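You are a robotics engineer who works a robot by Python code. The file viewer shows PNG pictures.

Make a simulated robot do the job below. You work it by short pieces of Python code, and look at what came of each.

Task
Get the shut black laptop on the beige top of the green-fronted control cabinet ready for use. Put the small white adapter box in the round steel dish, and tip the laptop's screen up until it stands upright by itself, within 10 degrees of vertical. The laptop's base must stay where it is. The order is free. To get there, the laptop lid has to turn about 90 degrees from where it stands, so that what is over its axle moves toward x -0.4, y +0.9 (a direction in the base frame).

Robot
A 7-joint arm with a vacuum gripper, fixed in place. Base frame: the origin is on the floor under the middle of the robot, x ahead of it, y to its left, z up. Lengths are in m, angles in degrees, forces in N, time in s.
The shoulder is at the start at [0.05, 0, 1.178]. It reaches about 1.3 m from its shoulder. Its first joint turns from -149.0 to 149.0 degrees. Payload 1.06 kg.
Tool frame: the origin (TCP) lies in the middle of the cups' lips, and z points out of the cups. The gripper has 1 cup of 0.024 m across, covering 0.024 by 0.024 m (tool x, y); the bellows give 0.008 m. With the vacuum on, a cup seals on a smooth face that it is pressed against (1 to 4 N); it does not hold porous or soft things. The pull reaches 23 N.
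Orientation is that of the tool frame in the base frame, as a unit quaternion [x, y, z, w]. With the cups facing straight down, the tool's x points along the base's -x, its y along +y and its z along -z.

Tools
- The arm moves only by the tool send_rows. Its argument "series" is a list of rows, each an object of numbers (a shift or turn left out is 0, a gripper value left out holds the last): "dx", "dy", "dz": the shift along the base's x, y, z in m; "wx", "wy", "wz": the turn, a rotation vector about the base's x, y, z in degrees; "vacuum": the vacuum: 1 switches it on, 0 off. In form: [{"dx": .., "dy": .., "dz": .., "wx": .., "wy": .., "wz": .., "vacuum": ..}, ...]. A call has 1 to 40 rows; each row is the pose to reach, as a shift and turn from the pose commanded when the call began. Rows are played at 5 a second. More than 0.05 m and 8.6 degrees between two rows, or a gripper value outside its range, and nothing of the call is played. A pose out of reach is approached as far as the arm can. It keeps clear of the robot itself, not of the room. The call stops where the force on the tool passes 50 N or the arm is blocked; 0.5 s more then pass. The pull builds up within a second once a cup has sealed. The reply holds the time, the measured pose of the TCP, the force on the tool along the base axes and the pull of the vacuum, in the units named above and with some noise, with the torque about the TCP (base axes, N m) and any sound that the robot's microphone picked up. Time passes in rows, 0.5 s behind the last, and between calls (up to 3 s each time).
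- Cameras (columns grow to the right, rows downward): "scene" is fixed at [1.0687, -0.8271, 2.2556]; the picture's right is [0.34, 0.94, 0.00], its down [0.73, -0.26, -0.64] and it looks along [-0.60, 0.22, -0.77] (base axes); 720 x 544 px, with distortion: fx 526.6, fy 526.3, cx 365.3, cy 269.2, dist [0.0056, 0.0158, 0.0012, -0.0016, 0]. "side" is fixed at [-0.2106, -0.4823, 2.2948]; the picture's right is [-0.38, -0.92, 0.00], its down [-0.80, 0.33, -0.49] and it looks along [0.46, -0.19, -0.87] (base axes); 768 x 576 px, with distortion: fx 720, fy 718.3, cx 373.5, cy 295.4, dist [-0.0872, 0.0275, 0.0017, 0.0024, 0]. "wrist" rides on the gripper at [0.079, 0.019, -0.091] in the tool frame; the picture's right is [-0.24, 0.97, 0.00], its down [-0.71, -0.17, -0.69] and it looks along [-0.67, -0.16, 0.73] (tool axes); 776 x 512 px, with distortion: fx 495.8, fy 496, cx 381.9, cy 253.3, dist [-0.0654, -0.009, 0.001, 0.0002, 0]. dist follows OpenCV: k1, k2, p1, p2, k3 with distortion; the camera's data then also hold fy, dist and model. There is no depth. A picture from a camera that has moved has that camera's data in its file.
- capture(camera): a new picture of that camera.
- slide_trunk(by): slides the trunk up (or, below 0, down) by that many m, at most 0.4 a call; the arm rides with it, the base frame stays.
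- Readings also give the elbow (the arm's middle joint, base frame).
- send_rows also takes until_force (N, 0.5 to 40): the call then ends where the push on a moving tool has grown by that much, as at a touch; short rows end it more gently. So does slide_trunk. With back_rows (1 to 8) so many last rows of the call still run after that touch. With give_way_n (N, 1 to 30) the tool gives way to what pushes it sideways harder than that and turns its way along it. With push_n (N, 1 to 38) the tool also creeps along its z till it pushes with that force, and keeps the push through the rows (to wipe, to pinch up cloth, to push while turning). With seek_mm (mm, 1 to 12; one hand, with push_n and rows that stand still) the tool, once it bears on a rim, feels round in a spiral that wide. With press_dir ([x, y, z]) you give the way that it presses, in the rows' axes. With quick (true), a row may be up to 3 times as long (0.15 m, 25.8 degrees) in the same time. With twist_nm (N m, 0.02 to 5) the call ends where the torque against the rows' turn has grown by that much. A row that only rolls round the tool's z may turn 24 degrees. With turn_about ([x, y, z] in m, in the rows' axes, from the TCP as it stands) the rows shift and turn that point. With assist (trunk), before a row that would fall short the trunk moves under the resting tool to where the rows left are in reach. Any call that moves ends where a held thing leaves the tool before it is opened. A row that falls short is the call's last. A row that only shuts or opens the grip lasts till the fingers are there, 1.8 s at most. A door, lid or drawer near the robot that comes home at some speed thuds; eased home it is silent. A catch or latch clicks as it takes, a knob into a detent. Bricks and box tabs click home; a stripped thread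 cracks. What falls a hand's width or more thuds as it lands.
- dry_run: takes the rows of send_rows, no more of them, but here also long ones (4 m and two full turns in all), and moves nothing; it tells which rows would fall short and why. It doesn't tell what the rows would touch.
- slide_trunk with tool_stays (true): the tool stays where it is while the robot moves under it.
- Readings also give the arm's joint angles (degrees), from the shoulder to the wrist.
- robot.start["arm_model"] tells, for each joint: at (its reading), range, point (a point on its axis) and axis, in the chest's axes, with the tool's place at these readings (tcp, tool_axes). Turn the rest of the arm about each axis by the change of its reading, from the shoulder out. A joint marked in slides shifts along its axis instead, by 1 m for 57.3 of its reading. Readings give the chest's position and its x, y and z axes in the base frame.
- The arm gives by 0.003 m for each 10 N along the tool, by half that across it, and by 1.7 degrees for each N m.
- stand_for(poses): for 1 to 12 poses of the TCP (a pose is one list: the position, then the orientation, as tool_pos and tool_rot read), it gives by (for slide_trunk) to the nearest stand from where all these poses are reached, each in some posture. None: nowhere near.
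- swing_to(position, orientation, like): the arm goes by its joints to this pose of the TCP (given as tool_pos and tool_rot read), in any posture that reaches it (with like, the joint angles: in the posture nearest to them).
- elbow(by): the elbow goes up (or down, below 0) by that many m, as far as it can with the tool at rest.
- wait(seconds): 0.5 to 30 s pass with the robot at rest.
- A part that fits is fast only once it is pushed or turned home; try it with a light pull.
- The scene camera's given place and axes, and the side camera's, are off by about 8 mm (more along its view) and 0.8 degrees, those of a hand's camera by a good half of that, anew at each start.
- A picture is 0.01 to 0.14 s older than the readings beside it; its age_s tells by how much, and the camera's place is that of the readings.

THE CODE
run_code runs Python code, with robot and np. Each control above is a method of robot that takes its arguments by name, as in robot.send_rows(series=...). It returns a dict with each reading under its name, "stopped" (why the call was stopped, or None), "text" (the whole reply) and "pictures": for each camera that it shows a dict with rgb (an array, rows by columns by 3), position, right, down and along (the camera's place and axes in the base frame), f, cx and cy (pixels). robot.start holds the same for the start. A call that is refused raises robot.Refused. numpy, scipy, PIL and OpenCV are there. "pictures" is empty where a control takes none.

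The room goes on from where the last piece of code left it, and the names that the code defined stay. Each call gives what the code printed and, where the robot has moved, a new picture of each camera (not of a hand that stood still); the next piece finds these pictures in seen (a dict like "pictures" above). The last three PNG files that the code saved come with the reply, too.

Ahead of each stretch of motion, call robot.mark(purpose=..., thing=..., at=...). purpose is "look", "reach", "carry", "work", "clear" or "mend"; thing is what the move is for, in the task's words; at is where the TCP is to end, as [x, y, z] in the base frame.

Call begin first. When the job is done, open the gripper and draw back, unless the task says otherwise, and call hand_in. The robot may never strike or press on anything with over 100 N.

Request:
begin()

```text
The code runs in /workdir/runs/start0.
time_s: 0.0
tool_pos: [0.8773, -0.3221, 1.1312]
tool_rot: [0.0, 1.0, 0.0, 0.0]
contact_force: [0.3, 0.0, -0.1]
moment: [-0.01, -0.01, -0.01]
pull: 0.0
joint angles: [21.2, 99.3, 12.0, 12.0, 0.0, -99.3, -21.2]
elbow: [0.7844, -0.289, 1.3091]
trunk travel left (down, up): [-0.673, 0.037]
chest position: [-0.0001, -0.0009, 1.1789]
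chest axes: [[1.0, 0.0, 0.0], [0.0, 1.0, 0.0], [0.0, 0.0, 1.0]]
at 0 s; pictures: scene, wrist, side
```

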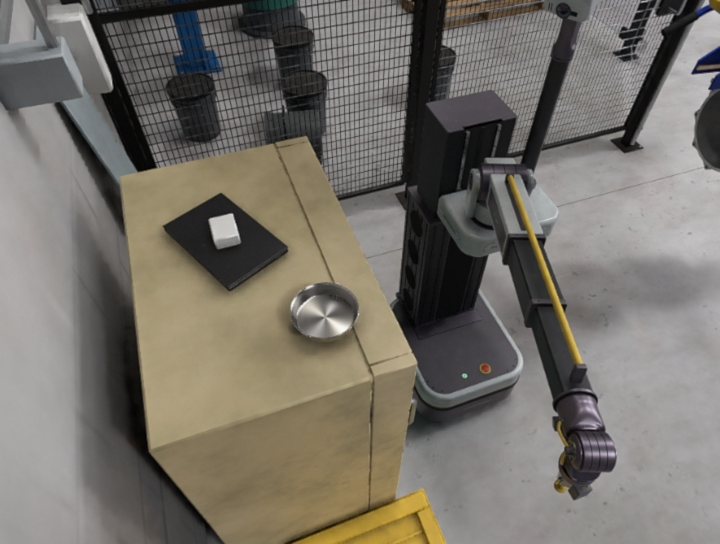

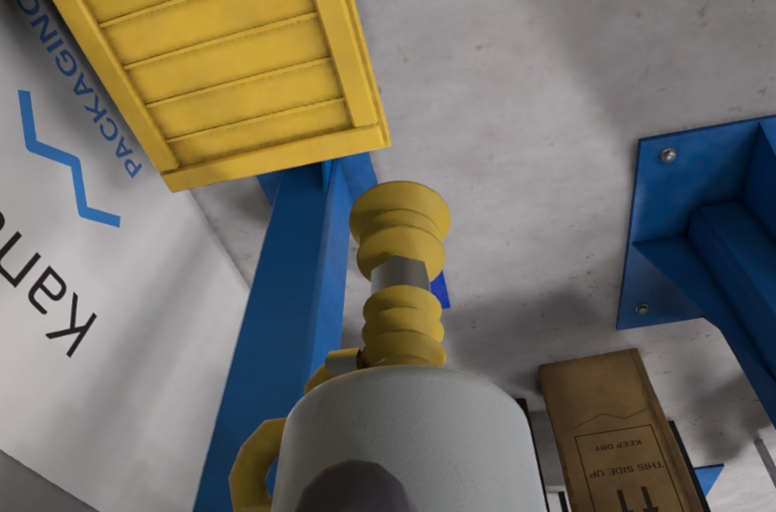

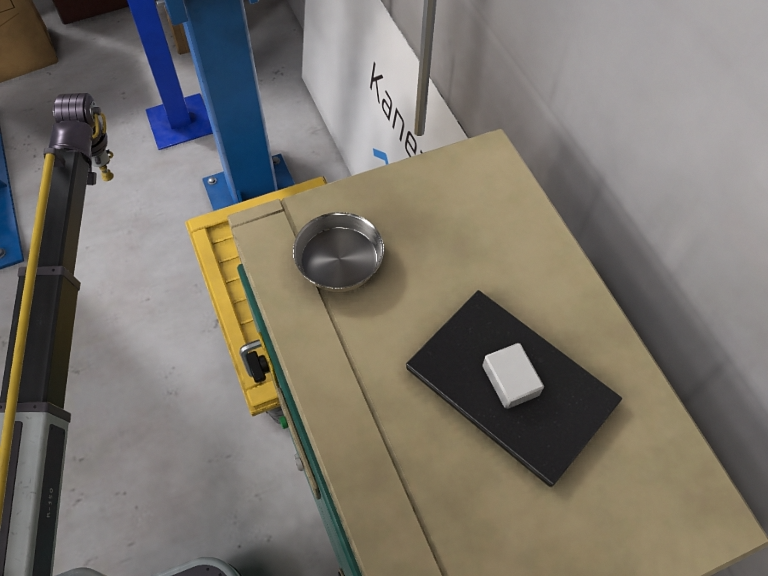

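```python
import json, cv2
from PIL import Image
s=robot.start
for k,v in s.items():
    if k=='pictures':
        for c,p in v.items():
            print(c,{a:(b if a!='rgb' else b.shape) for a,b in p.items()})
    else: print(k,v)
def crop(p,box,sc,name):
    im=Image.fromarray(np.asarray(p['rgb']).astype(np.uint8)).crop(box)
    im=im.resize((im.width*sc,im.height*sc),Image.BICUBIC); im.save(name)
P0=s['pictures']
crop(P0['scene'],(140,170,380,360),5,'a.png')
crop(P0['side'],(380,270,640,500),5,'b.png')
```

```text
stopped None
text time_s: 0.0
tool_pos: [0.8773, -0.3221, 1.1312]
tool_rot: [0.0, 1.0, 0.0, 0.0]
contact_force: [0.3, 0.0, -0.1]
moment: [-0.01, -0.01, -0.01]
pull: 0.0
joint angles: [21.2, 99.3, 12.0, 12.0, 0.0, -99.3, -21.2]
elbow: [0.7844, -0.289, 1.3091]
trunk travel left (down, up): [-0.673, 0.037]
chest position: [-0.0001, -0.0009, 1.1789]
chest axes: [[1.0, 0.0, 0.0], [0.0, 1.0, 0.0], [0.0, 0.0, 1.0]]
time_s 0.0
tool_pos [0.8773, -0.3221, 1.1312]
tool_rot [0.0, 1.0, 0.0, 0.0]
contact_force [0.3, 0.0, -0.1]
moment [-0.01, -0.01, -0.01]
pull 0.0
joint angles [21.2, 99.3, 12.0, 12.0, 0.0, -99.3, -21.2]
elbow [0.7844, -0.289, 1.3091]
trunk travel left (down, up) [-0.673, 0.037]
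chest position [-0.0001, -0.0009, 1.1789]
chest axes [[1.0, 0.0, 0.0], [0.0, 1.0, 0.0], [0.0, 0.0, 1.0]]
scene {'position': array([ 1.0687, -0.8271,  2.2556]), 'right': array([0.3401, 0.9404, 0.    ]), 'down': array([ 0.7259, -0.2625, -0.6358]), 'along': array([-0.5979,  0.2162, -0.7719]), 'f': 526.6, 'cx': 365.3, 'cy': 269.2, 'fy': 526.3, 'dist': array([ 0.0056,  0.0158,  0.0012, -0.0016,  0.    ]), 'model': 'radial', 'age_s': 0.02, 'rgb': (544, 720, 3)}
wrist {'position': array([ 0.7981, -0.3001,  1.22  ]), 'right': array([0.2353, 0.972 , 0.0016]), 'down': array([ 0.7078, -0.1725,  0.6851]), 'along': array([ 0.666 , -0.1601, -0.7285]), 'f': 495.8, 'cx': 381.9, 'cy': 253.3, 'fy': 496.0, 'dist': array([-0.0654, -0.009 ,  0.001 ,  0.0002,  0.    ]), 'model': 'radial', 'age_s': 0.016, 'rgb': (512, 776, 3)}
side {'position': array([-0.2106, -0.4823,  2.2948]), 'right': array([-0.3849, -0.923 ,  0.    ]), 'down': array([-0.8024,  0.3346, -0.4941]), 'along': array([ 0.456 , -0.1902, -0.8694]), 'f': 720.0, 'cx': 373.5, 'cy': 295.4, 'fy': 718.3, 'dist': array([-0.0872,  0.0275,  0.0017,  0.0024,  0.    ]), 'model': 'radial', 'age_s': 0.036, 'rgb': (576, 768, 3)}
arm_model {'at': [21.24, 99.32, 12.0, 12.0, 0.0, -99.32, -21.24], 'range': [[-147.0, 147.0], [38.0, 138.0], [0.0, 18.0], [0.0, 18.0], [-164.0, 164.0], [-115.0, 115.0], [-172.0, 172.0]], 'point': [[0.05, 0.0, -0.1299], [0.05, 0.0, 0.0001], [0.5737, -0.2036, 0.0923], [0.7847, -0.2856, 0.1295], [0.7847, -0.2856, 0.1295], [0.8767, -0.3213, 0.1457], [0.8767, -0.3213, 0.0807]], 'axis': [[0.0, 0.0, -1.0], [-0.3623, -0.9321, 0.0], [0.9198, -0.3575, 0.162], [0.9198, -0.3575, 0.162], [0.9198, -0.3575, 0.162], [-0.3623, -0.9321, 0.0], [0.0, -0.0001, -1.0]], 'slides': [False, False, True, True, False, False, False], 'tcp': [0.8767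, -0.3213, -0.0473], 'tool_axes': [[-1.0, 0.0, 0.0], [0.0, 1.0, -0.0001], [0.0, -0.0001, -1.0]]}
at 0 s; pictures: a.png, b.png
```

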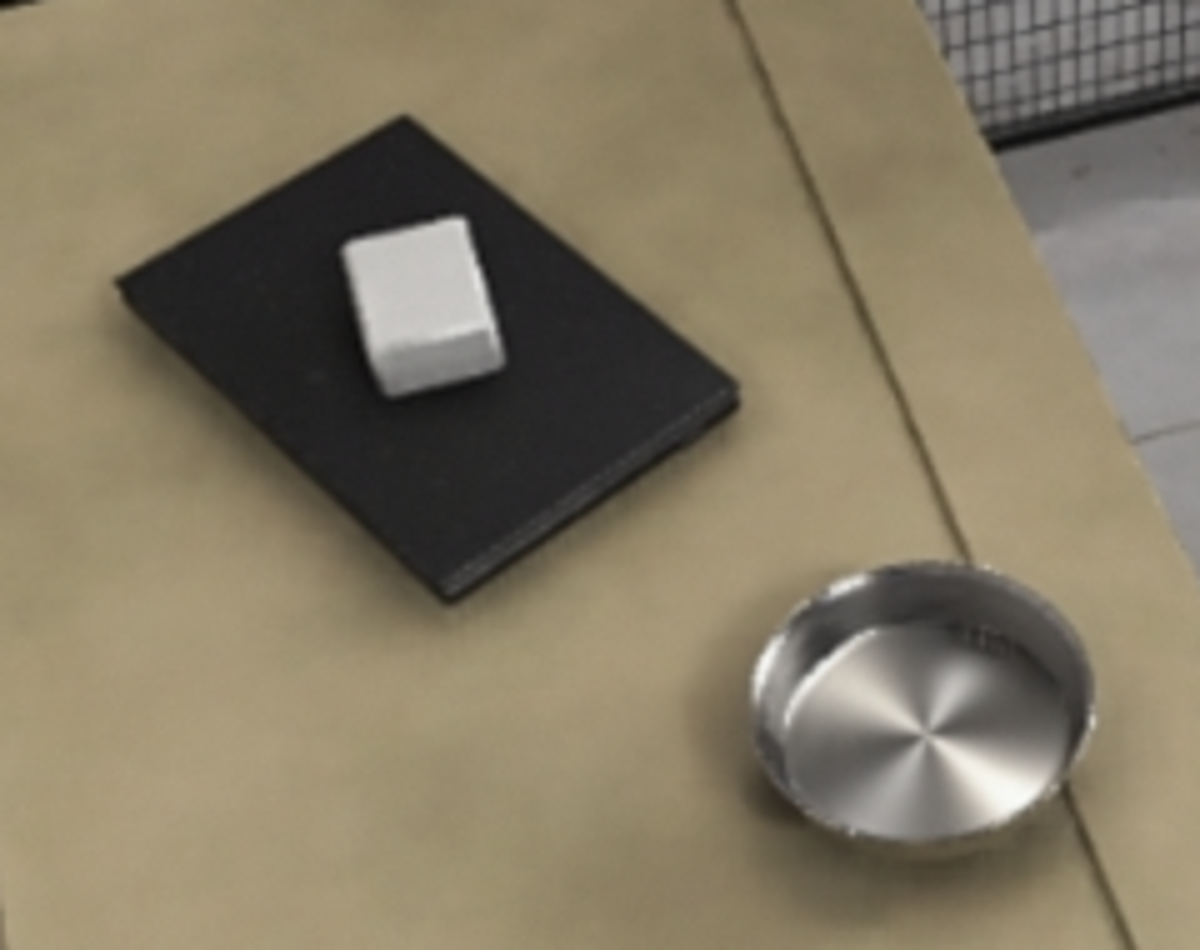

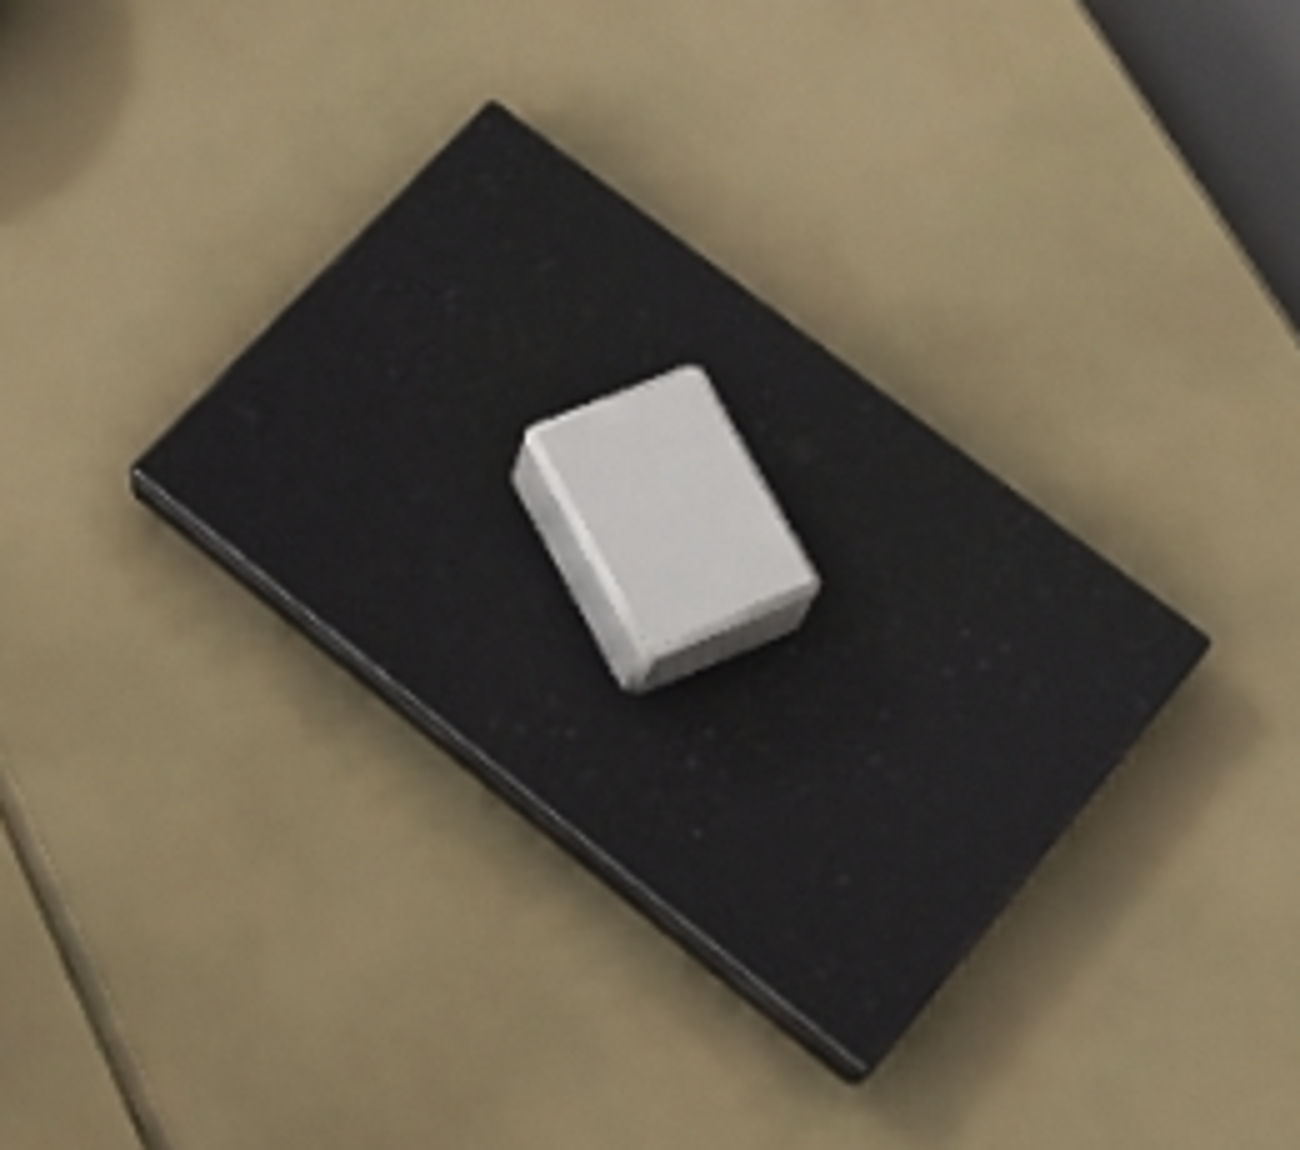

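```python
def K(p): return np.array([[p['f'],0,p['cx']],[0,p.get('fy',p['f']),p['cy']],[0,0,1]])
def Rm(p): return np.array([p['right'],p['down'],p['along']])
def ray(p,uv):
    n=cv2.undistortPoints(np.array([[uv]],float),K(p),np.array(p['dist'],float))[0,0]
    d=Rm(p).T@np.array([n[0],n[1],1]); return np.array(p['position']),d/np.linalg.norm(d)
def proj(p,X):
    X=np.atleast_2d(np.array(X,float)); c=(X-np.array(p['position']))@Rm(p).T
    return cv2.projectPoints(c,np.zeros(3),np.zeros(3),K(p),np.array(p['dist'],float))[0][:,0]
def tri(*obs):
    A=np.zeros((3,3));b=np.zeros(3);rs=[]
    for p,uv in obs:
        o,d=ray(p,uv);M=np.eye(3)-np.outer(d,d);A+=M;b+=M@o;rs.append((o,M))
    X=np.linalg.solve(A,b);return X,[np.linalg.norm(M@(X-o)) for o,M in rs]
def onz(p,uv,z):
    o,d=ray(p,uv);return o+d*(z-o[2])/d[2]
np.set_printoptions(precision=4,suppress=True)
A=lambda x,y:(140+x/5-.5,170+y/5-.5)
B=lambda x,y:(380+x/5-.5,270+y/5-.5)
pairs={'L1':(A(405,115),B(865,1070)),'L2':(A(738,385),B(133,468)),'L3':(A(445,587),B(492,98)),'L4':(A(116,282),B(1212,641)),
'a1':(A(465,215),B(643,655)),'a2':(A(492,328),B(527,430)),'a3':(A(378,352),B(700,362)),'a4':(A(341,243),B(822,585)),
'dishc':(A(926,736),(336.5,258.5)),'c1':((150,450),(500,129)),'c2':((416,362),(229,215)),'c3':((121,177),(768,542))}
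for k,(a,b) in pairs.items(): print(k,*tri((P0['scene'],a),(P0['side'],b)))
print(proj(P0['scene'],s['tool_pos']),proj(P0['side'],s['tool_pos']))
crop(P0['scene'],(520,380,640,510),8,'a.png')
crop(P0['side'],(30,80,150,200),8,'b.png')
crop(P0['side'],(210,180,410,320),6,'c.png')
```

```text
L1 [-0.0632 -0.8255  1.2874] [np.float64(0.007366337607563257), np.float64(0.007366337607563203)]
L2 [ 0.1872 -0.7078  1.2881] [np.float64(0.0052477161678549395), np.float64(0.005247716167854997)]
L3 [ 0.263  -0.8675  1.2876] [np.float64(0.00426089999055727), np.float64(0.004260899990556985)]
L4 [ 0.0105 -0.9866  1.2856] [np.float64(0.006458535020058035), np.float64(0.006458535020057952)]
a1 [ 0.0627 -0.8117  1.3241] [np.float64(0.005552370227540719), np.float64(0.005552370227540989)]
a2 [ 0.1407 -0.8143  1.3205] [np.float64(0.005422560435170966), np.float64(0.005422560435170904)]
a3 [ 0.14   -0.8702  1.3232] [np.float64(0.003897297395794592), np.float64(0.0038972973957942547)]
a4 [ 0.0618 -0.872   1.3233] [np.float64(0.007018097931252322), np.float64(0.007018097931252266)]
dishc [ 0.4113 -0.6803  1.2776] [np.float64(0.005389670166503065), np.float64(0.00538967016650269)]
c1 [ 0.5791 -1.0797  1.26  ] [np.float64(0.004725900599599859), np.float64(0.004725900599600134)]
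c2 [ 0.5789 -0.535   1.2654] [np.float64(0.00027677383283044823), np.float64(0.0002767738328303271)]
c3 [-0.2561 -1.0795  1.258 ] [np.float64(0.008028921464978621), np.float64(0.008028921464978491)]
[[563.3342 483.8146]] [[102.2799 178.7728]]
at 0 s; pictures: a.png, b.png, c.png
```

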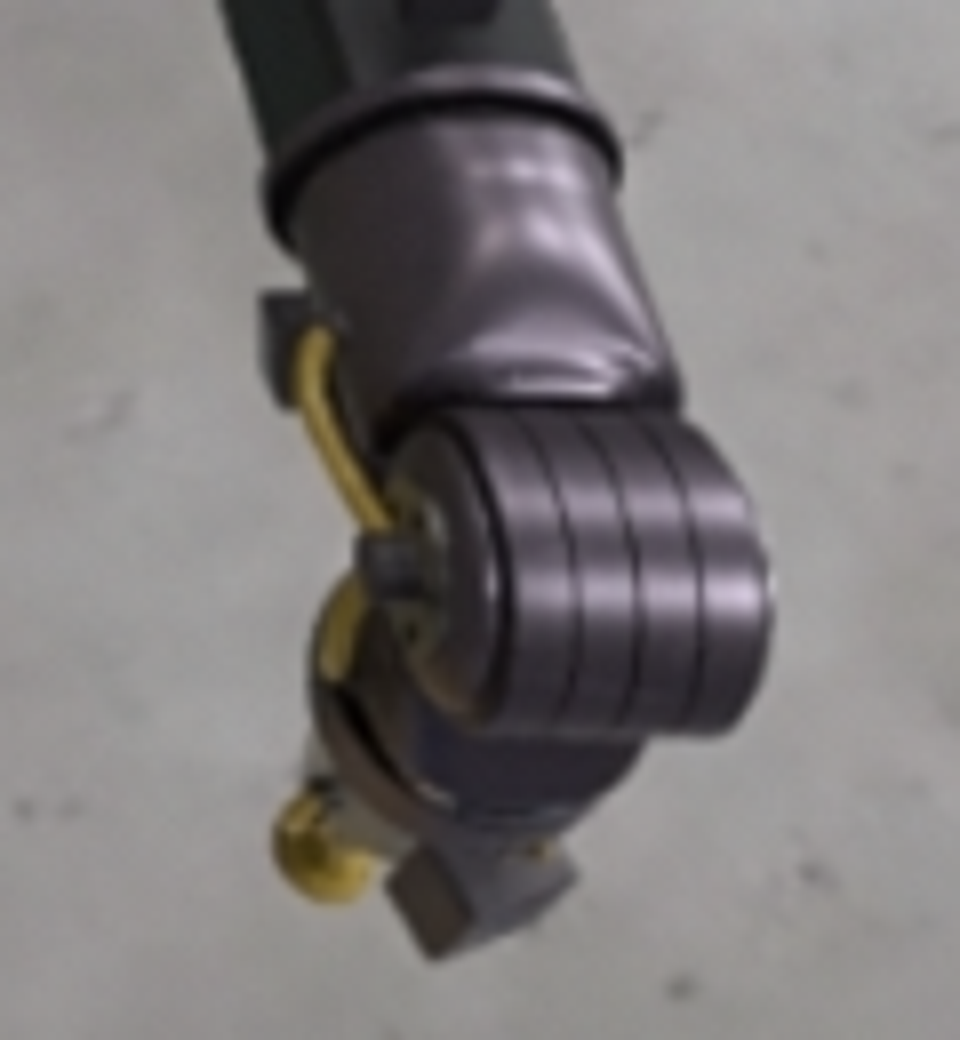

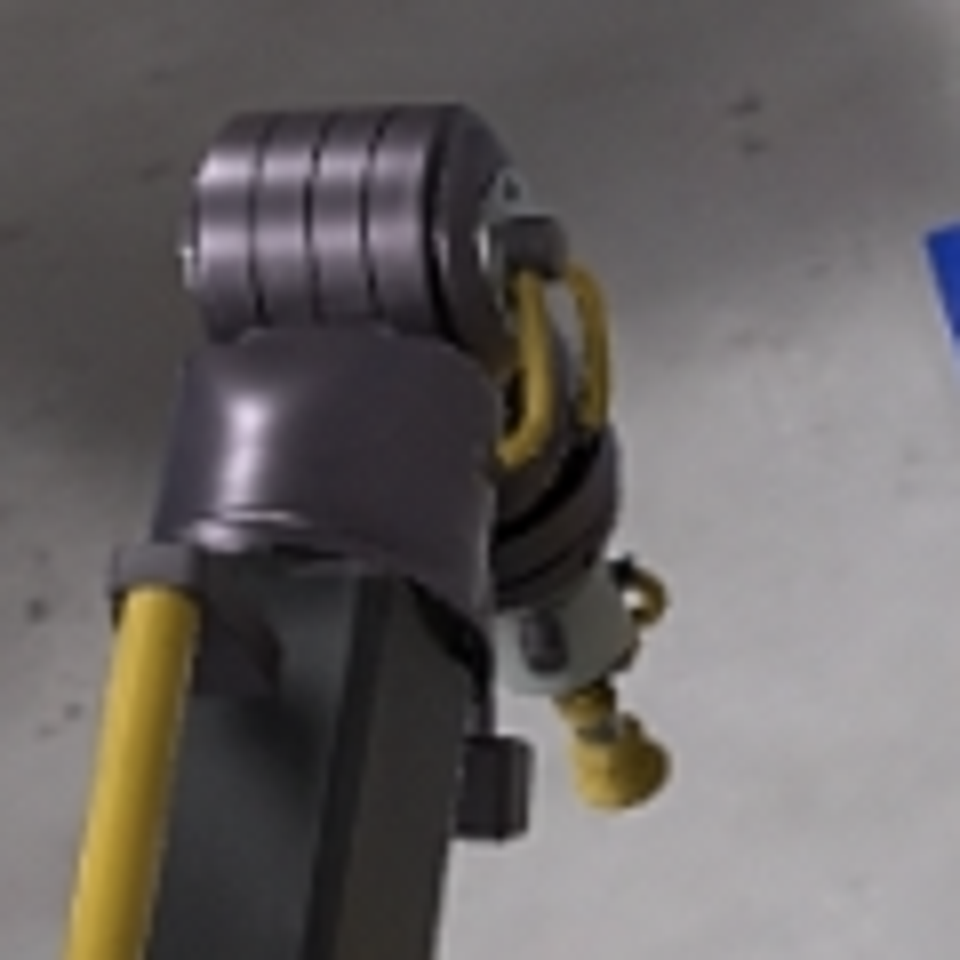

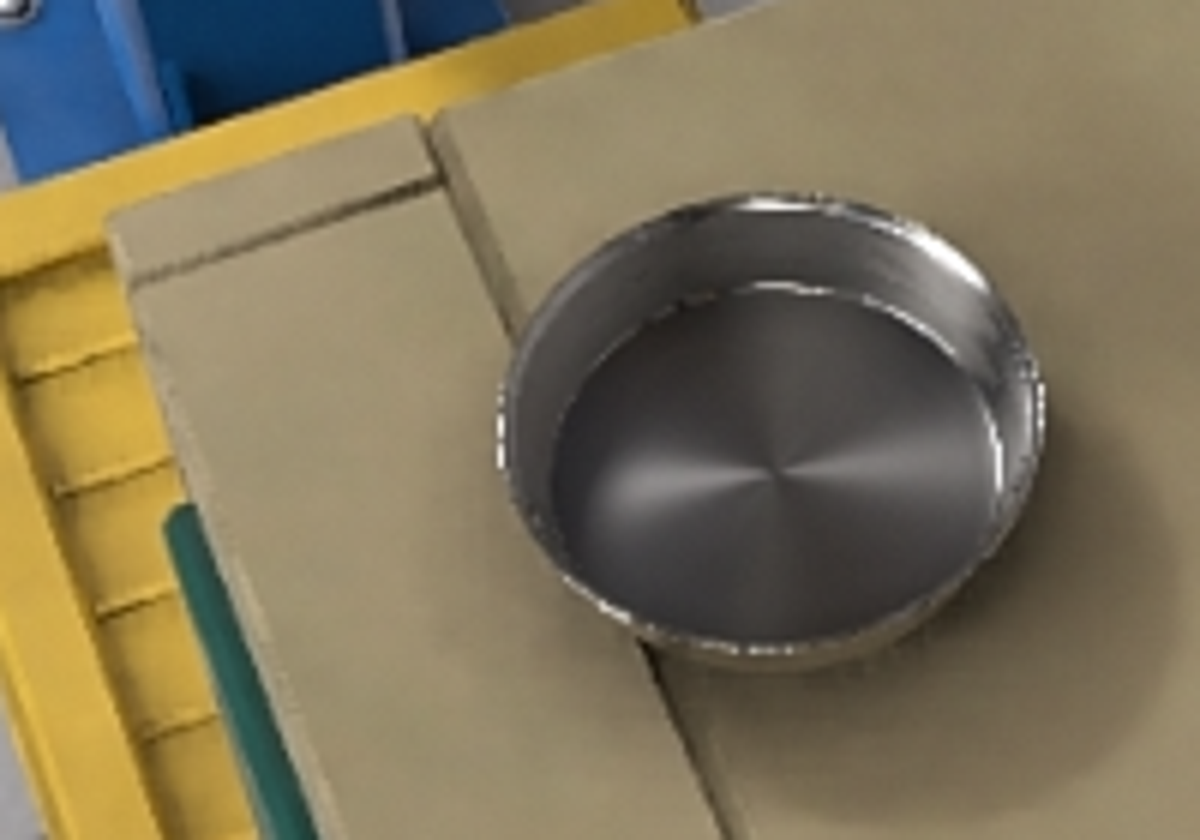

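```python
from scipy.spatial.transform import Rotation as Rot
R0=Rot.from_quat([0,1,0,0])
def Rz(a): return Rot.from_rotvec([0,0,np.radians(a)])
n=np.array([-0.425,0.905,0]); n/=np.linalg.norm(n)
ax=np.cross([0,0,1],n)
print(ax)
Ry=Rz(-65)*R0
H=np.array([0.062,-0.767,1.282])
poses=[[0.10,-0.842,1.385,*Ry.as_quat()],[0.10,-0.842,1.32,*Ry.as_quat()],[0.41,-0.68,1.37,*Ry.as_quat()],[0.41,-0.68,1.305,*Ry.as_quat()]]
for a in (0,30,60,90):
    r=Rot.from_rotvec(ax*np.radians(a)); p=H+r.apply(-n*0.15+[0,0,0.005]); poses.append([*p,*(r*Ry).as_quat()]); print(p,(r*Ry).apply([0,0,1]))
poses=[[float(x) for x in p] for p in poses]
print(robot.stand_for(poses=poses)['text'])
def rows_from(poses,p0,r0):
    out=[]
    for p in poses:
        d=np.array(p[:3])-p0; w=np.degrees((Rot.from_quat(p[3:7])*r0.inv()).as_rotvec())
        out.append(dict(dx=float(d[0]),dy=float(d[1]),dz=float(d[2]),wx=float(w[0]),wy=float(w[1]),wz=float(w[2])))
    return out
print(robot.dry_run(series=rows_from(poses,np.array(s['tool_pos']),R0))['text'])
def avg(cam,N=8):
    ps=[robot.capture(camera=cam)['pictures'][cam] for _ in range(N)]
    p=dict(ps[-1]); p['rgb']=np.mean([q['rgb'] for q in ps],0); return p
S0=avg('scene');D0=avg('side')
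def cropg(p,box,sc,name,g=0.5):
    q=dict(p); q['rgb']=255*(np.asarray(p['rgb'])/255.)**g; crop(q,box,sc,name)
cropg(S0,(200,220,300,300),12,'a.png');cropg(D0,(395,340,575,500),7,'b.png')
```

```text
[-0.9052 -0.4251  0.    ]
[ 0.1258 -0.9028  1.287 ] [ 0.  0. -1.]
[ 0.1162 -0.8823  1.3613] [ 0.2125 -0.4526 -0.866 ]
[ 0.092  -0.831   1.4144] [ 0.3681 -0.7839 -0.5   ]
[ 0.0599 -0.7625  1.432 ] [ 0.4251 -0.9052  0.    ]
by: None
would fall short: row 1, 2, 3, 4, 5 (row 1: the arm would meet the robot's body; short by 0.479 m and 32.0 degrees; another posture of the arm reaches the last pose; with assist the robot looks for a place from which the rows are in reach)
at 0 s; pictures: scene, wrist, side, a.png, b.png
```

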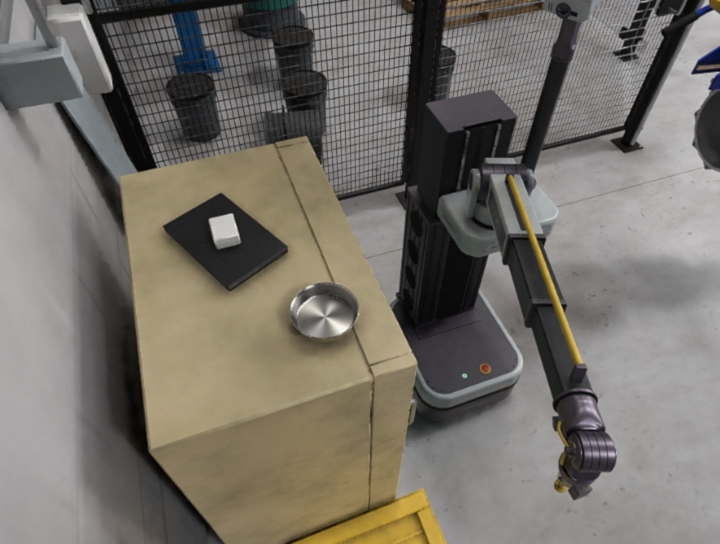

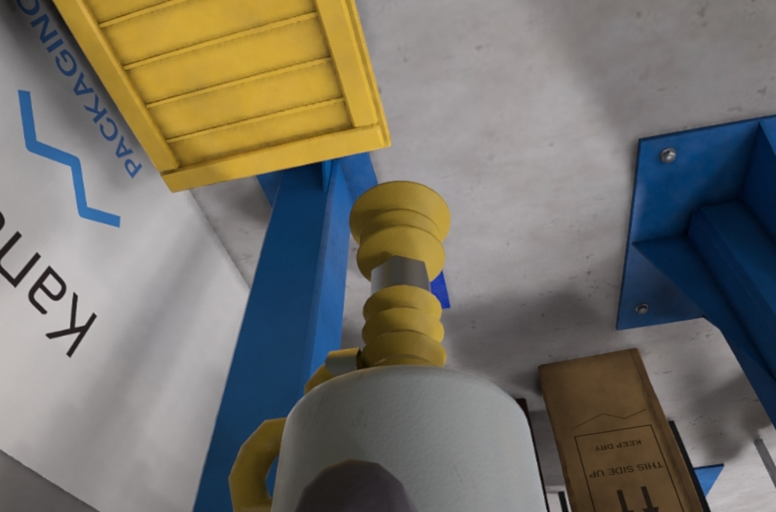

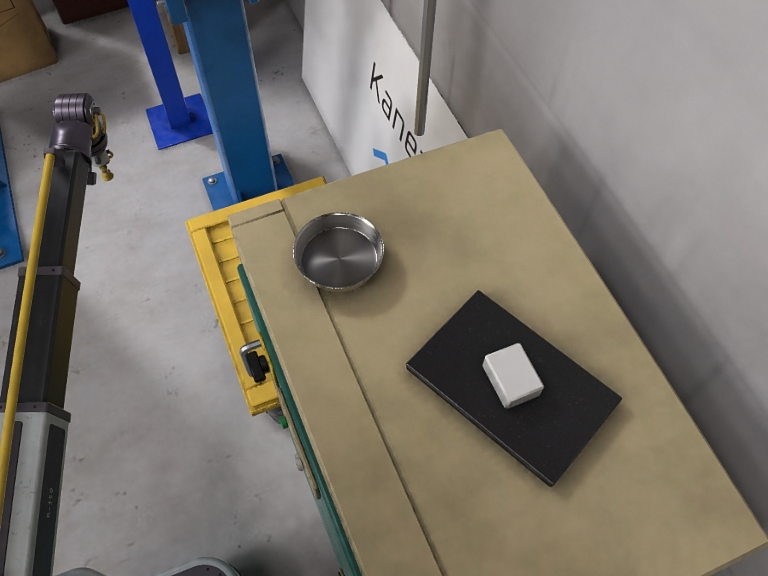

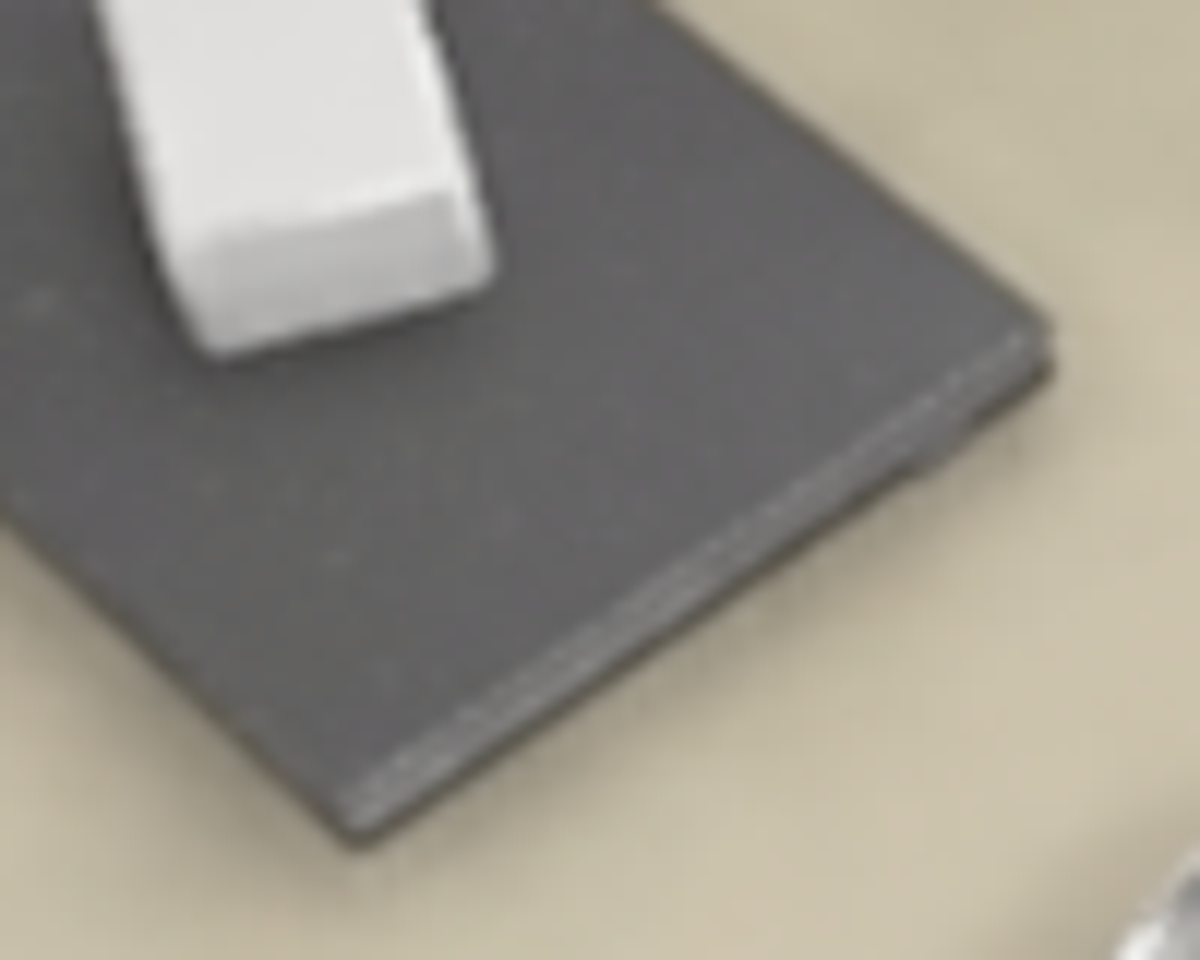

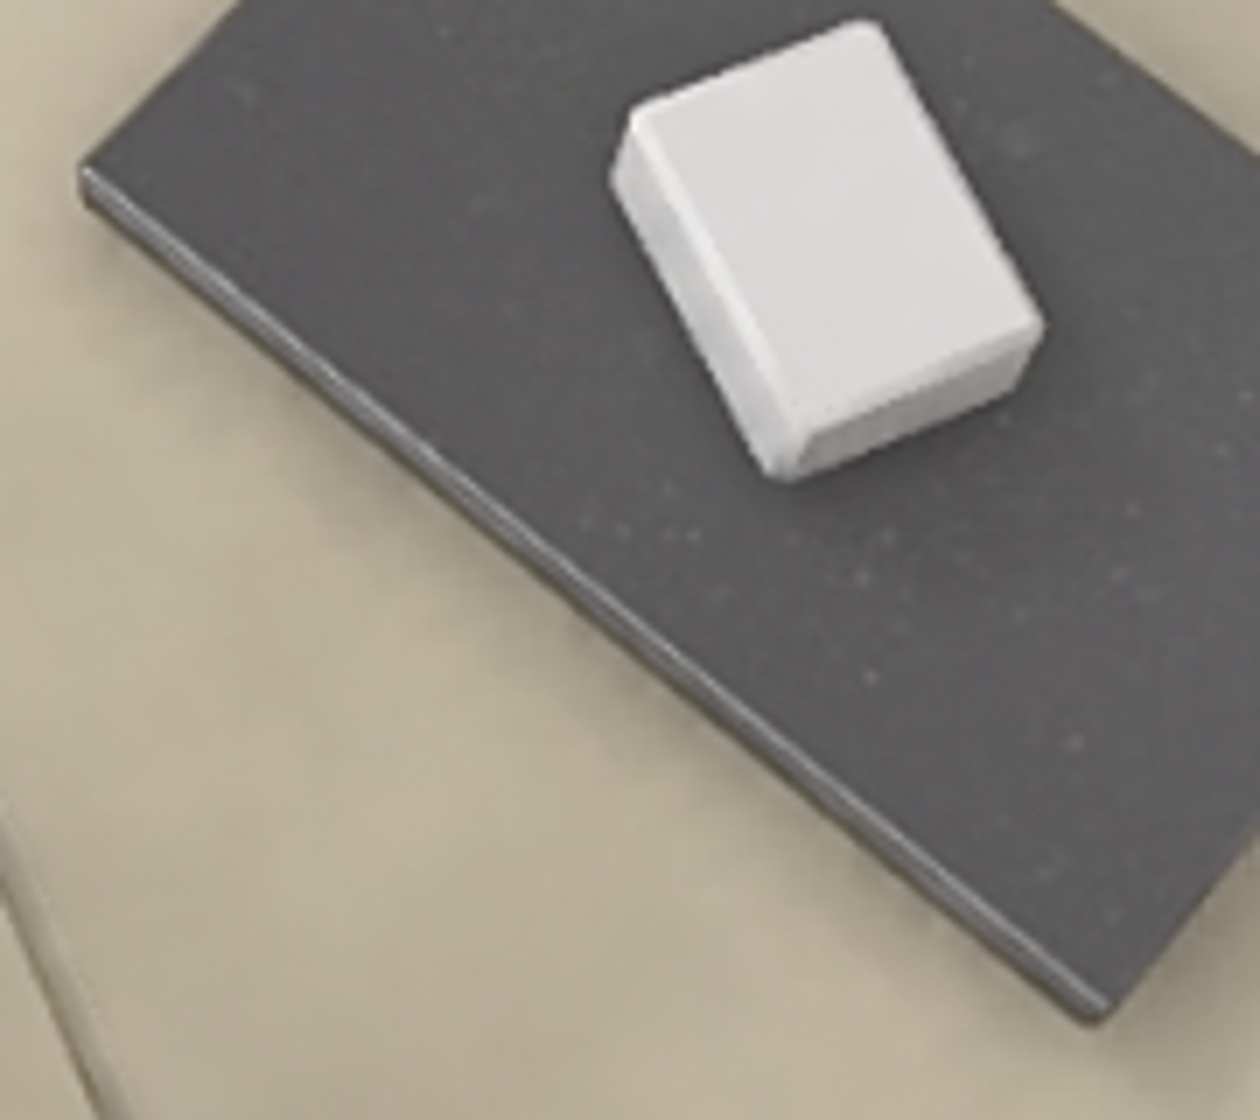

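```python
def pose(p,r): return [float(x) for x in (*p,*r.as_quat())]
pts={'hover':[0.10,-0.842,1.375],'hov2':[0.10,-0.842,1.35],'adapter':[0.10,-0.842,1.32],'overdish':[0.41,-0.68,1.365],'overdish2':[0.41,-0.68,1.34],'dish':[0.41,-0.68,1.305],'lid':[0.126,-0.903,1.287]}
for yaw in (-180,-150,-120,-90,-65,-30,0,30,60,90,120):
    print(yaw,{k:robot.stand_for(poses=[pose(p,Rz(yaw)*R0)])['text'][4:] for k,p in pts.items()})
```

```text
-180 {'hover': '0.0', 'hov2': '0.0', 'adapter': '0.0', 'overdish': 'None', 'overdish2': '0.0', 'dish': '0.0', 'lid': '0.0'}
-150 {'hover': '0.0', 'hov2': '0.0', 'adapter': '0.0', 'overdish': 'None', 'overdish2': '0.0', 'dish': '0.0', 'lid': '0.0'}
-120 {'hover': '0.0', 'hov2': '0.0', 'adapter': '0.0', 'overdish': 'None', 'overdish2': '0.0', 'dish': '0.0', 'lid': '0.0'}
-90 {'hover': 'None', 'hov2': 'None', 'adapter': '0.0', 'overdish': 'None', 'overdish2': '0.0', 'dish': '0.0', 'lid': '0.0'}
-65 {'hover': 'None', 'hov2': 'None', 'adapter': 'None', 'overdish': 'None', 'overdish2': 'None', 'dish': 'None', 'lid': '0.0'}
-30 {'hover': '0.0', 'hov2': '0.0', 'adapter': '0.0', 'overdish': 'None', 'overdish2': 'None', 'dish': 'None', 'lid': '0.0'}
0 {'hover': '0.0', 'hov2': '0.0', 'adapter': '0.0', 'overdish': 'None', 'overdish2': '0.0', 'dish': '0.0', 'lid': '0.0'}
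30 {'hover': '0.0', 'hov2': '0.0', 'adapter': '0.0', 'overdish': 'None', 'overdish2': '0.0', 'dish': '0.0', 'lid': '0.0'}
60 {'hover': '0.0', 'hov2': '0.0', 'adapter': '0.0', 'overdish': 'None', 'overdish2': '0.0', 'dish': '0.0', 'lid': '0.0'}
90 {'hover': 'None', 'hov2': 'None', 'adapter': 'None', 'overdish': 'None', 'overdish2': '0.0', 'dish': '0.0', 'lid': 'None'}
120 {'hover': '0.0', 'hov2': '0.0', 'adapter': '0.0', 'overdish': 'None', 'overdish2': 'None', 'dish': 'None', 'lid': '0.0'}
at 0 s; pictures: scene, wrist, side
```

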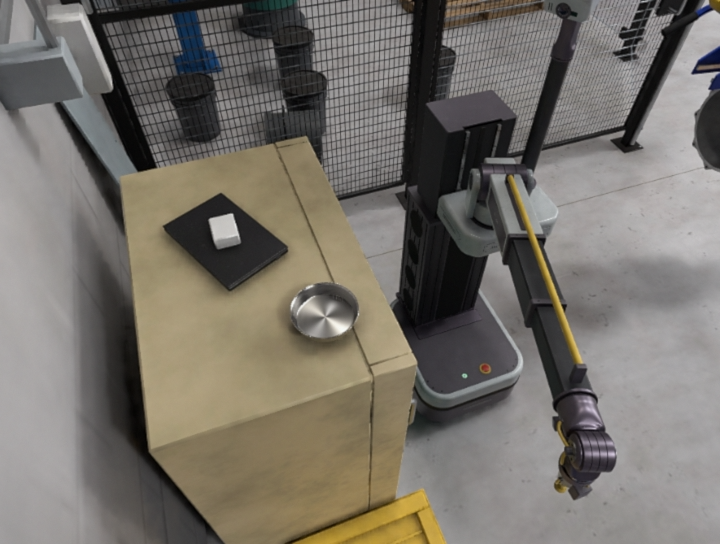

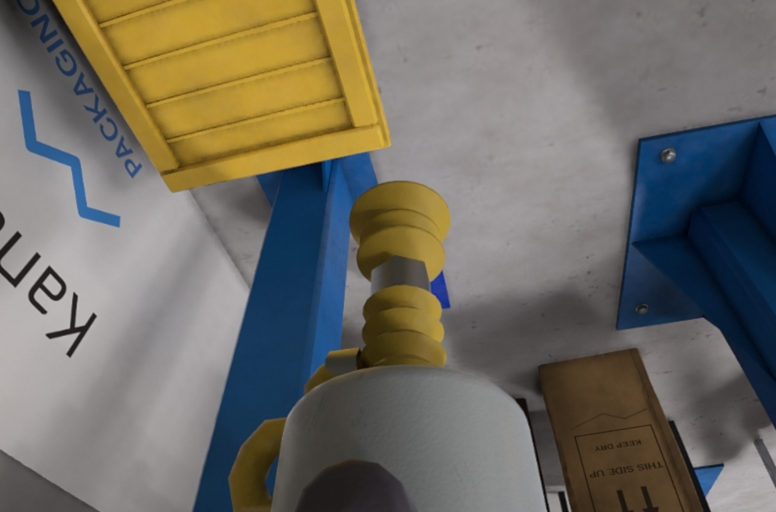

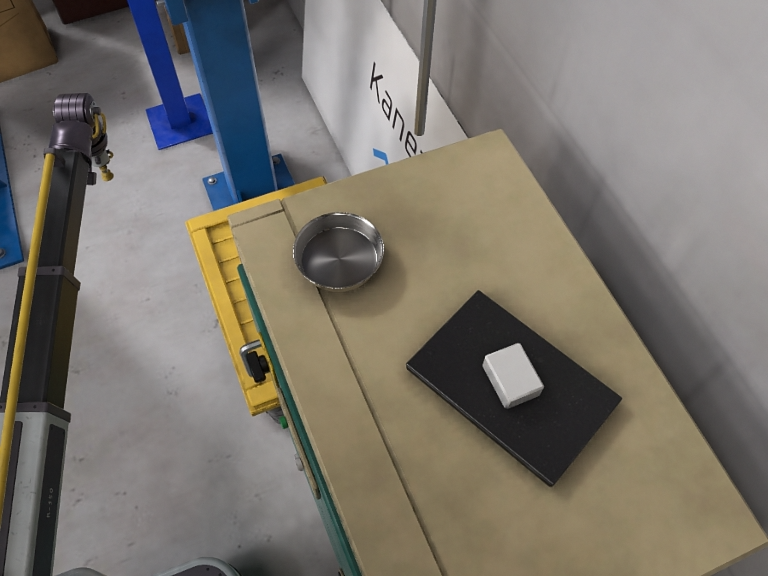

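```python
from scipy.optimize import least_squares
C=lambda x,y:(210+x/6-.5,180+y/6-.5)
rimS=[A(*q) for q in [(750,700),(790,612),(860,572),(930,560),(1000,574),(1070,628),(1097,700),(1065,778),(990,830),(915,843),(840,828),(775,778)]]
rimD=[C(*q) for q in [(497,430),(530,325),(620,238),(780,190),(920,222),(1010,305),(1047,410),(1005,535),(900,622),(770,657),(630,625),(530,535)]]
for z in (1.30,1.31,1.32,1.33):
    o=[]
    for p,r in ((S0,rimS),(D0,rimD)):
        X=np.array([onz(p,u,z) for u in r])[:,:2]
        f=least_squares(lambda c:np.linalg.norm(X-c[:2],axis=1)-c[2],[.4,-.7,.07]); o.append(f.x)
    print(z,o)
print(tri((S0,A(926,736)),(D0,C(778,473))))
from scipy.interpolate import CubicSpline, PchipInterpolator
SH=np.array([0.05,0,1.178])
def lean(p,deg):
    u=np.array([p[0]-SH[0],p[1],0]);u/=np.linalg.norm(u)
    return Rot.from_rotvec(np.cross([0,0,-1],u)*np.radians(deg))
def path(way,leans,N,ease=True):
    way=np.array(way,float); d=np.r_[0,np.cumsum(np.linalg.norm(np.diff(way,axis=0),axis=1))]
    f=PchipInterpolator(d,way); g=PchipInterpolator(d,leans)
    t=np.linspace(0,1,N+1)
    v=np.minimum(1,np.minimum((np.arange(N)+.7)/3.5,(N-np.arange(N)-.3)/4.5)); u=np.cumsum(v)/v.sum()
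    return [pose(f(x*d[-1]),lean(f(x*d[-1]),g(x*d[-1]))*R0) for x in u]
cmd_p=np.array(s['tool_pos']);cmd_r=R0
ap=path([cmd_p,[0.845,-0.41,1.27],[0.74,-0.57,1.36],[0.56,-0.74,1.38],[0.33,-0.83,1.38],[0.101,-0.842,1.368]],[0,0,0,0,0,0],32)
rows=rows_from(ap,cmd_p,cmd_r)
print(np.linalg.norm(np.diff(np.array(ap)[:,:3],axis=0),axis=1).max())
print(robot.dry_run(series=rows)['text'])
```

```text
1.3 [array([ 0.4039, -0.6838,  0.0763]), array([ 0.4156, -0.6803,  0.0758])]
1.31 [array([ 0.4108, -0.6853,  0.0755]), array([ 0.4093, -0.6784,  0.075 ])]
1.32 [array([ 0.4178, -0.6868,  0.0747]), array([ 0.403 , -0.6764,  0.0743])]
1.33 [array([ 0.4247, -0.6883,  0.0739]), array([ 0.3967, -0.6744,  0.0735])]
(array([ 0.4106, -0.6824,  1.2774]), [np.float64(0.0031570906750468097), np.float64(0.003157090675046795)])
0.041284712287390564
would fall short: row 9, 10, 11, 12, 13, 14, 15, 16, 17, 18, 19, 20, 21, 22, 23, 24, 25, 26, 27, 28, 29, 30, 31, 32 (row 9: the arm would meet the robot's body; short by 0.005 m and 0.0 degrees; another posture of the arm reaches the last pose; with assist the robot looks for a place from which the rows are in reach)
at 0 s; pictures: scene, wrist, side
```

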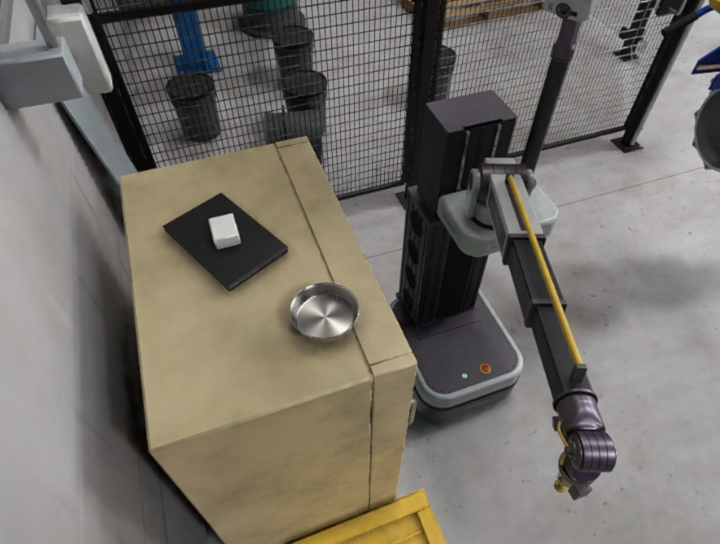

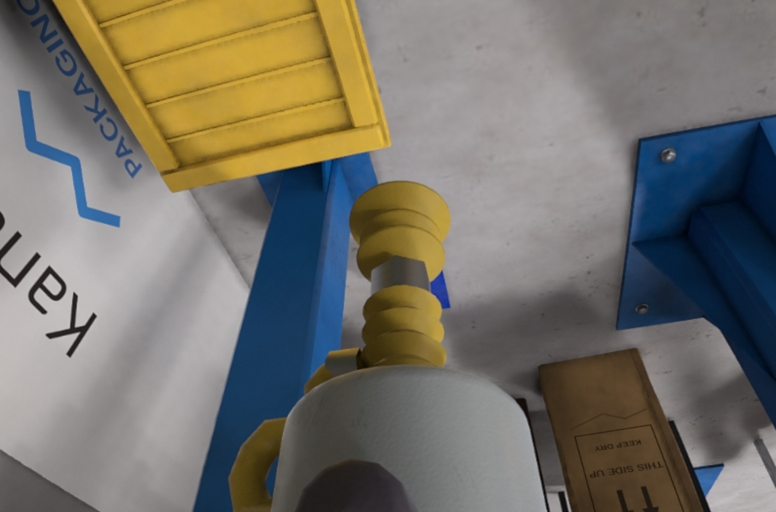

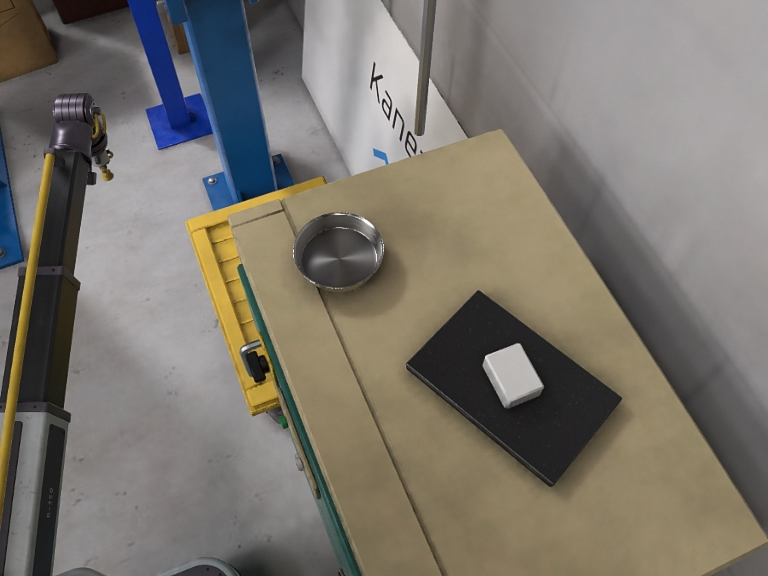

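```python
ap=path([cmd_p,[0.845,-0.41,1.27],[0.74,-0.56,1.36],[0.55,-0.72,1.385],[0.33,-0.81,1.38],[0.101,-0.842,1.365]],[0,7,12,10,4,0],31)
rows=rows_from(ap,cmd_p,cmd_r)
print(np.linalg.norm(np.diff(np.array(ap)[:,:3],axis=0),axis=1).max())
print(robot.dry_run(series=rows)['text'])
rest=[pose([0.101,-0.842,1.32],R0),pose([0.11,-0.838,1.355],R0),pose([0.28,-0.75,1.375],lean([0.28,-0.75],5)*R0),pose([0.41,-0.682,1.37],lean([0.41,-0.682],5)*R0),pose([0.41,-0.682,1.33],R0),pose([0.41,-0.682,1.305],R0),pose([0.41,-0.682,1.345],lean([0.41,-0.682],2)*R0),pose([0.126,-0.903,1.32],R0)]
for a in range(0,91,10):
    r=Rot.from_rotvec(ax*np.radians(a)); p=H+r.apply(-n*0.15+[0,0,0.005]); rest.append(pose(p,r*R0))
rest.append(pose(p+n*0.08,r*R0))
print(robot.dry_run(series=rows_from(ap[::2]+rest,cmd_p,cmd_r))['text'],len(ap[::2]))
```

```text
0.04231091729613768
every row is in reach
every row is in reach 16
at 0 s; pictures: scene, wrist, side
```

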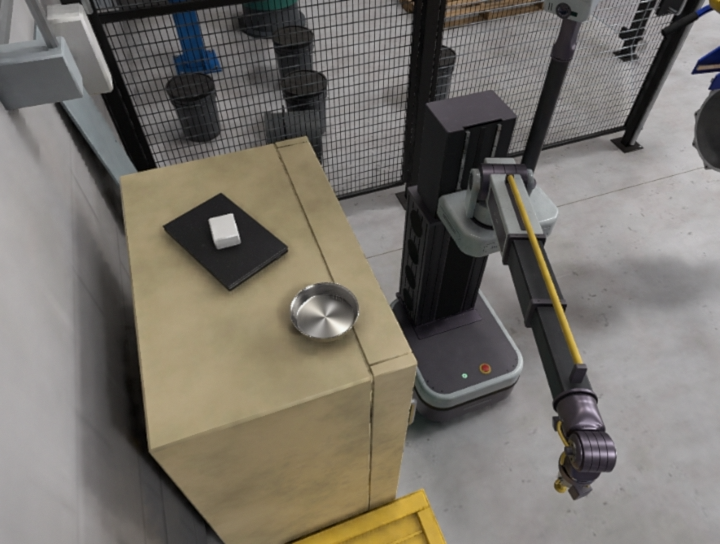

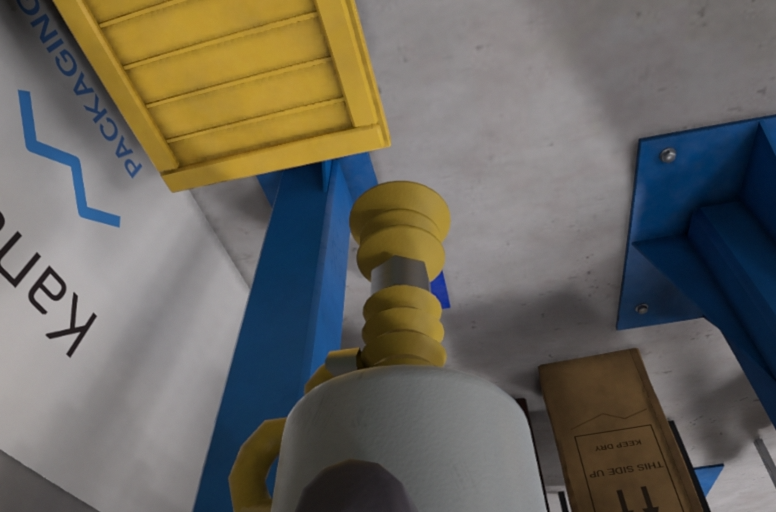

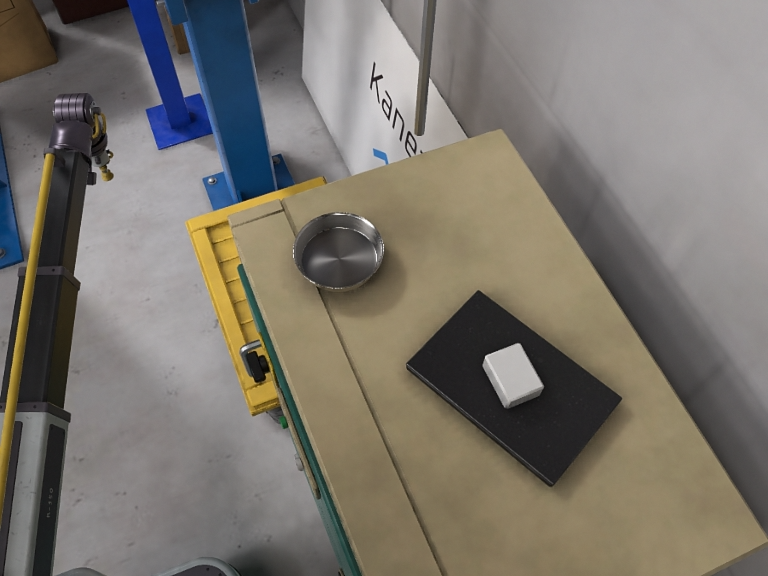

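```python
def go(poses,vac=None,**kw):
    global cmd_p,cmd_r
    rows=rows_from(poses,cmd_p,cmd_r)
    if vac is not None:
        for r_ in rows: r_['vacuum']=vac
    r=robot.send_rows(series=rows,**kw)
    print(r['text'])
    if r['stopped'] is None:
        cmd_p=np.array(poses[-1][:3]);cmd_r=Rot.from_quat(poses[-1][3:])
    else:
        cmd_p=np.array(r['tool_pos']);cmd_r=Rot.from_quat(r['tool_rot'])
    return r
robot.mark(purpose='reach',thing='small white adapter box',at=[0.101,-0.842,1.322])
r1=go(ap)
S1=avg('scene',4);D1=avg('side',4);W1=avg('wrist',4)
print(proj(S1,r1['tool_pos']),proj(D1,r1['tool_pos']),proj(W1,r1['tool_pos']))
crop(S1,(170,150,290,270),8,'a.png');crop(D1,(470,300,590,420),8,'b.png')
```

```text
time_s: 6.7
tool_pos: [0.1016, -0.8418, 1.3642]
tool_rot: [-0.001, 1.0, -0.002, 0.001]
contact_force: [0.0, -0.1, -0.2]
moment: [-0.01, 0.01, -0.01]
pull: 0.0
joint angles: [86.5, 114.2, 12.7, 12.7, 0.0, -113.9, -86.6]
elbow: [0.096, -0.7495, 1.516]
joints allow a turn about the tool's z of: [40.0, -80.0]
trunk travel left (down, up): [-0.673, 0.037]
chest position: [-0.0001, -0.0011, 1.1789]
chest axes: [[1.0, 0.0, 0.0], [0.0, 1.0, 0.0001], [0.0, -0.0001, 1.0]]
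[[222.1696 214.4346]] [[522.5615 357.9656]] [[376.542  245.2839]]
at 7 s; pictures: scene, wrist, side, a.png, b.png
```

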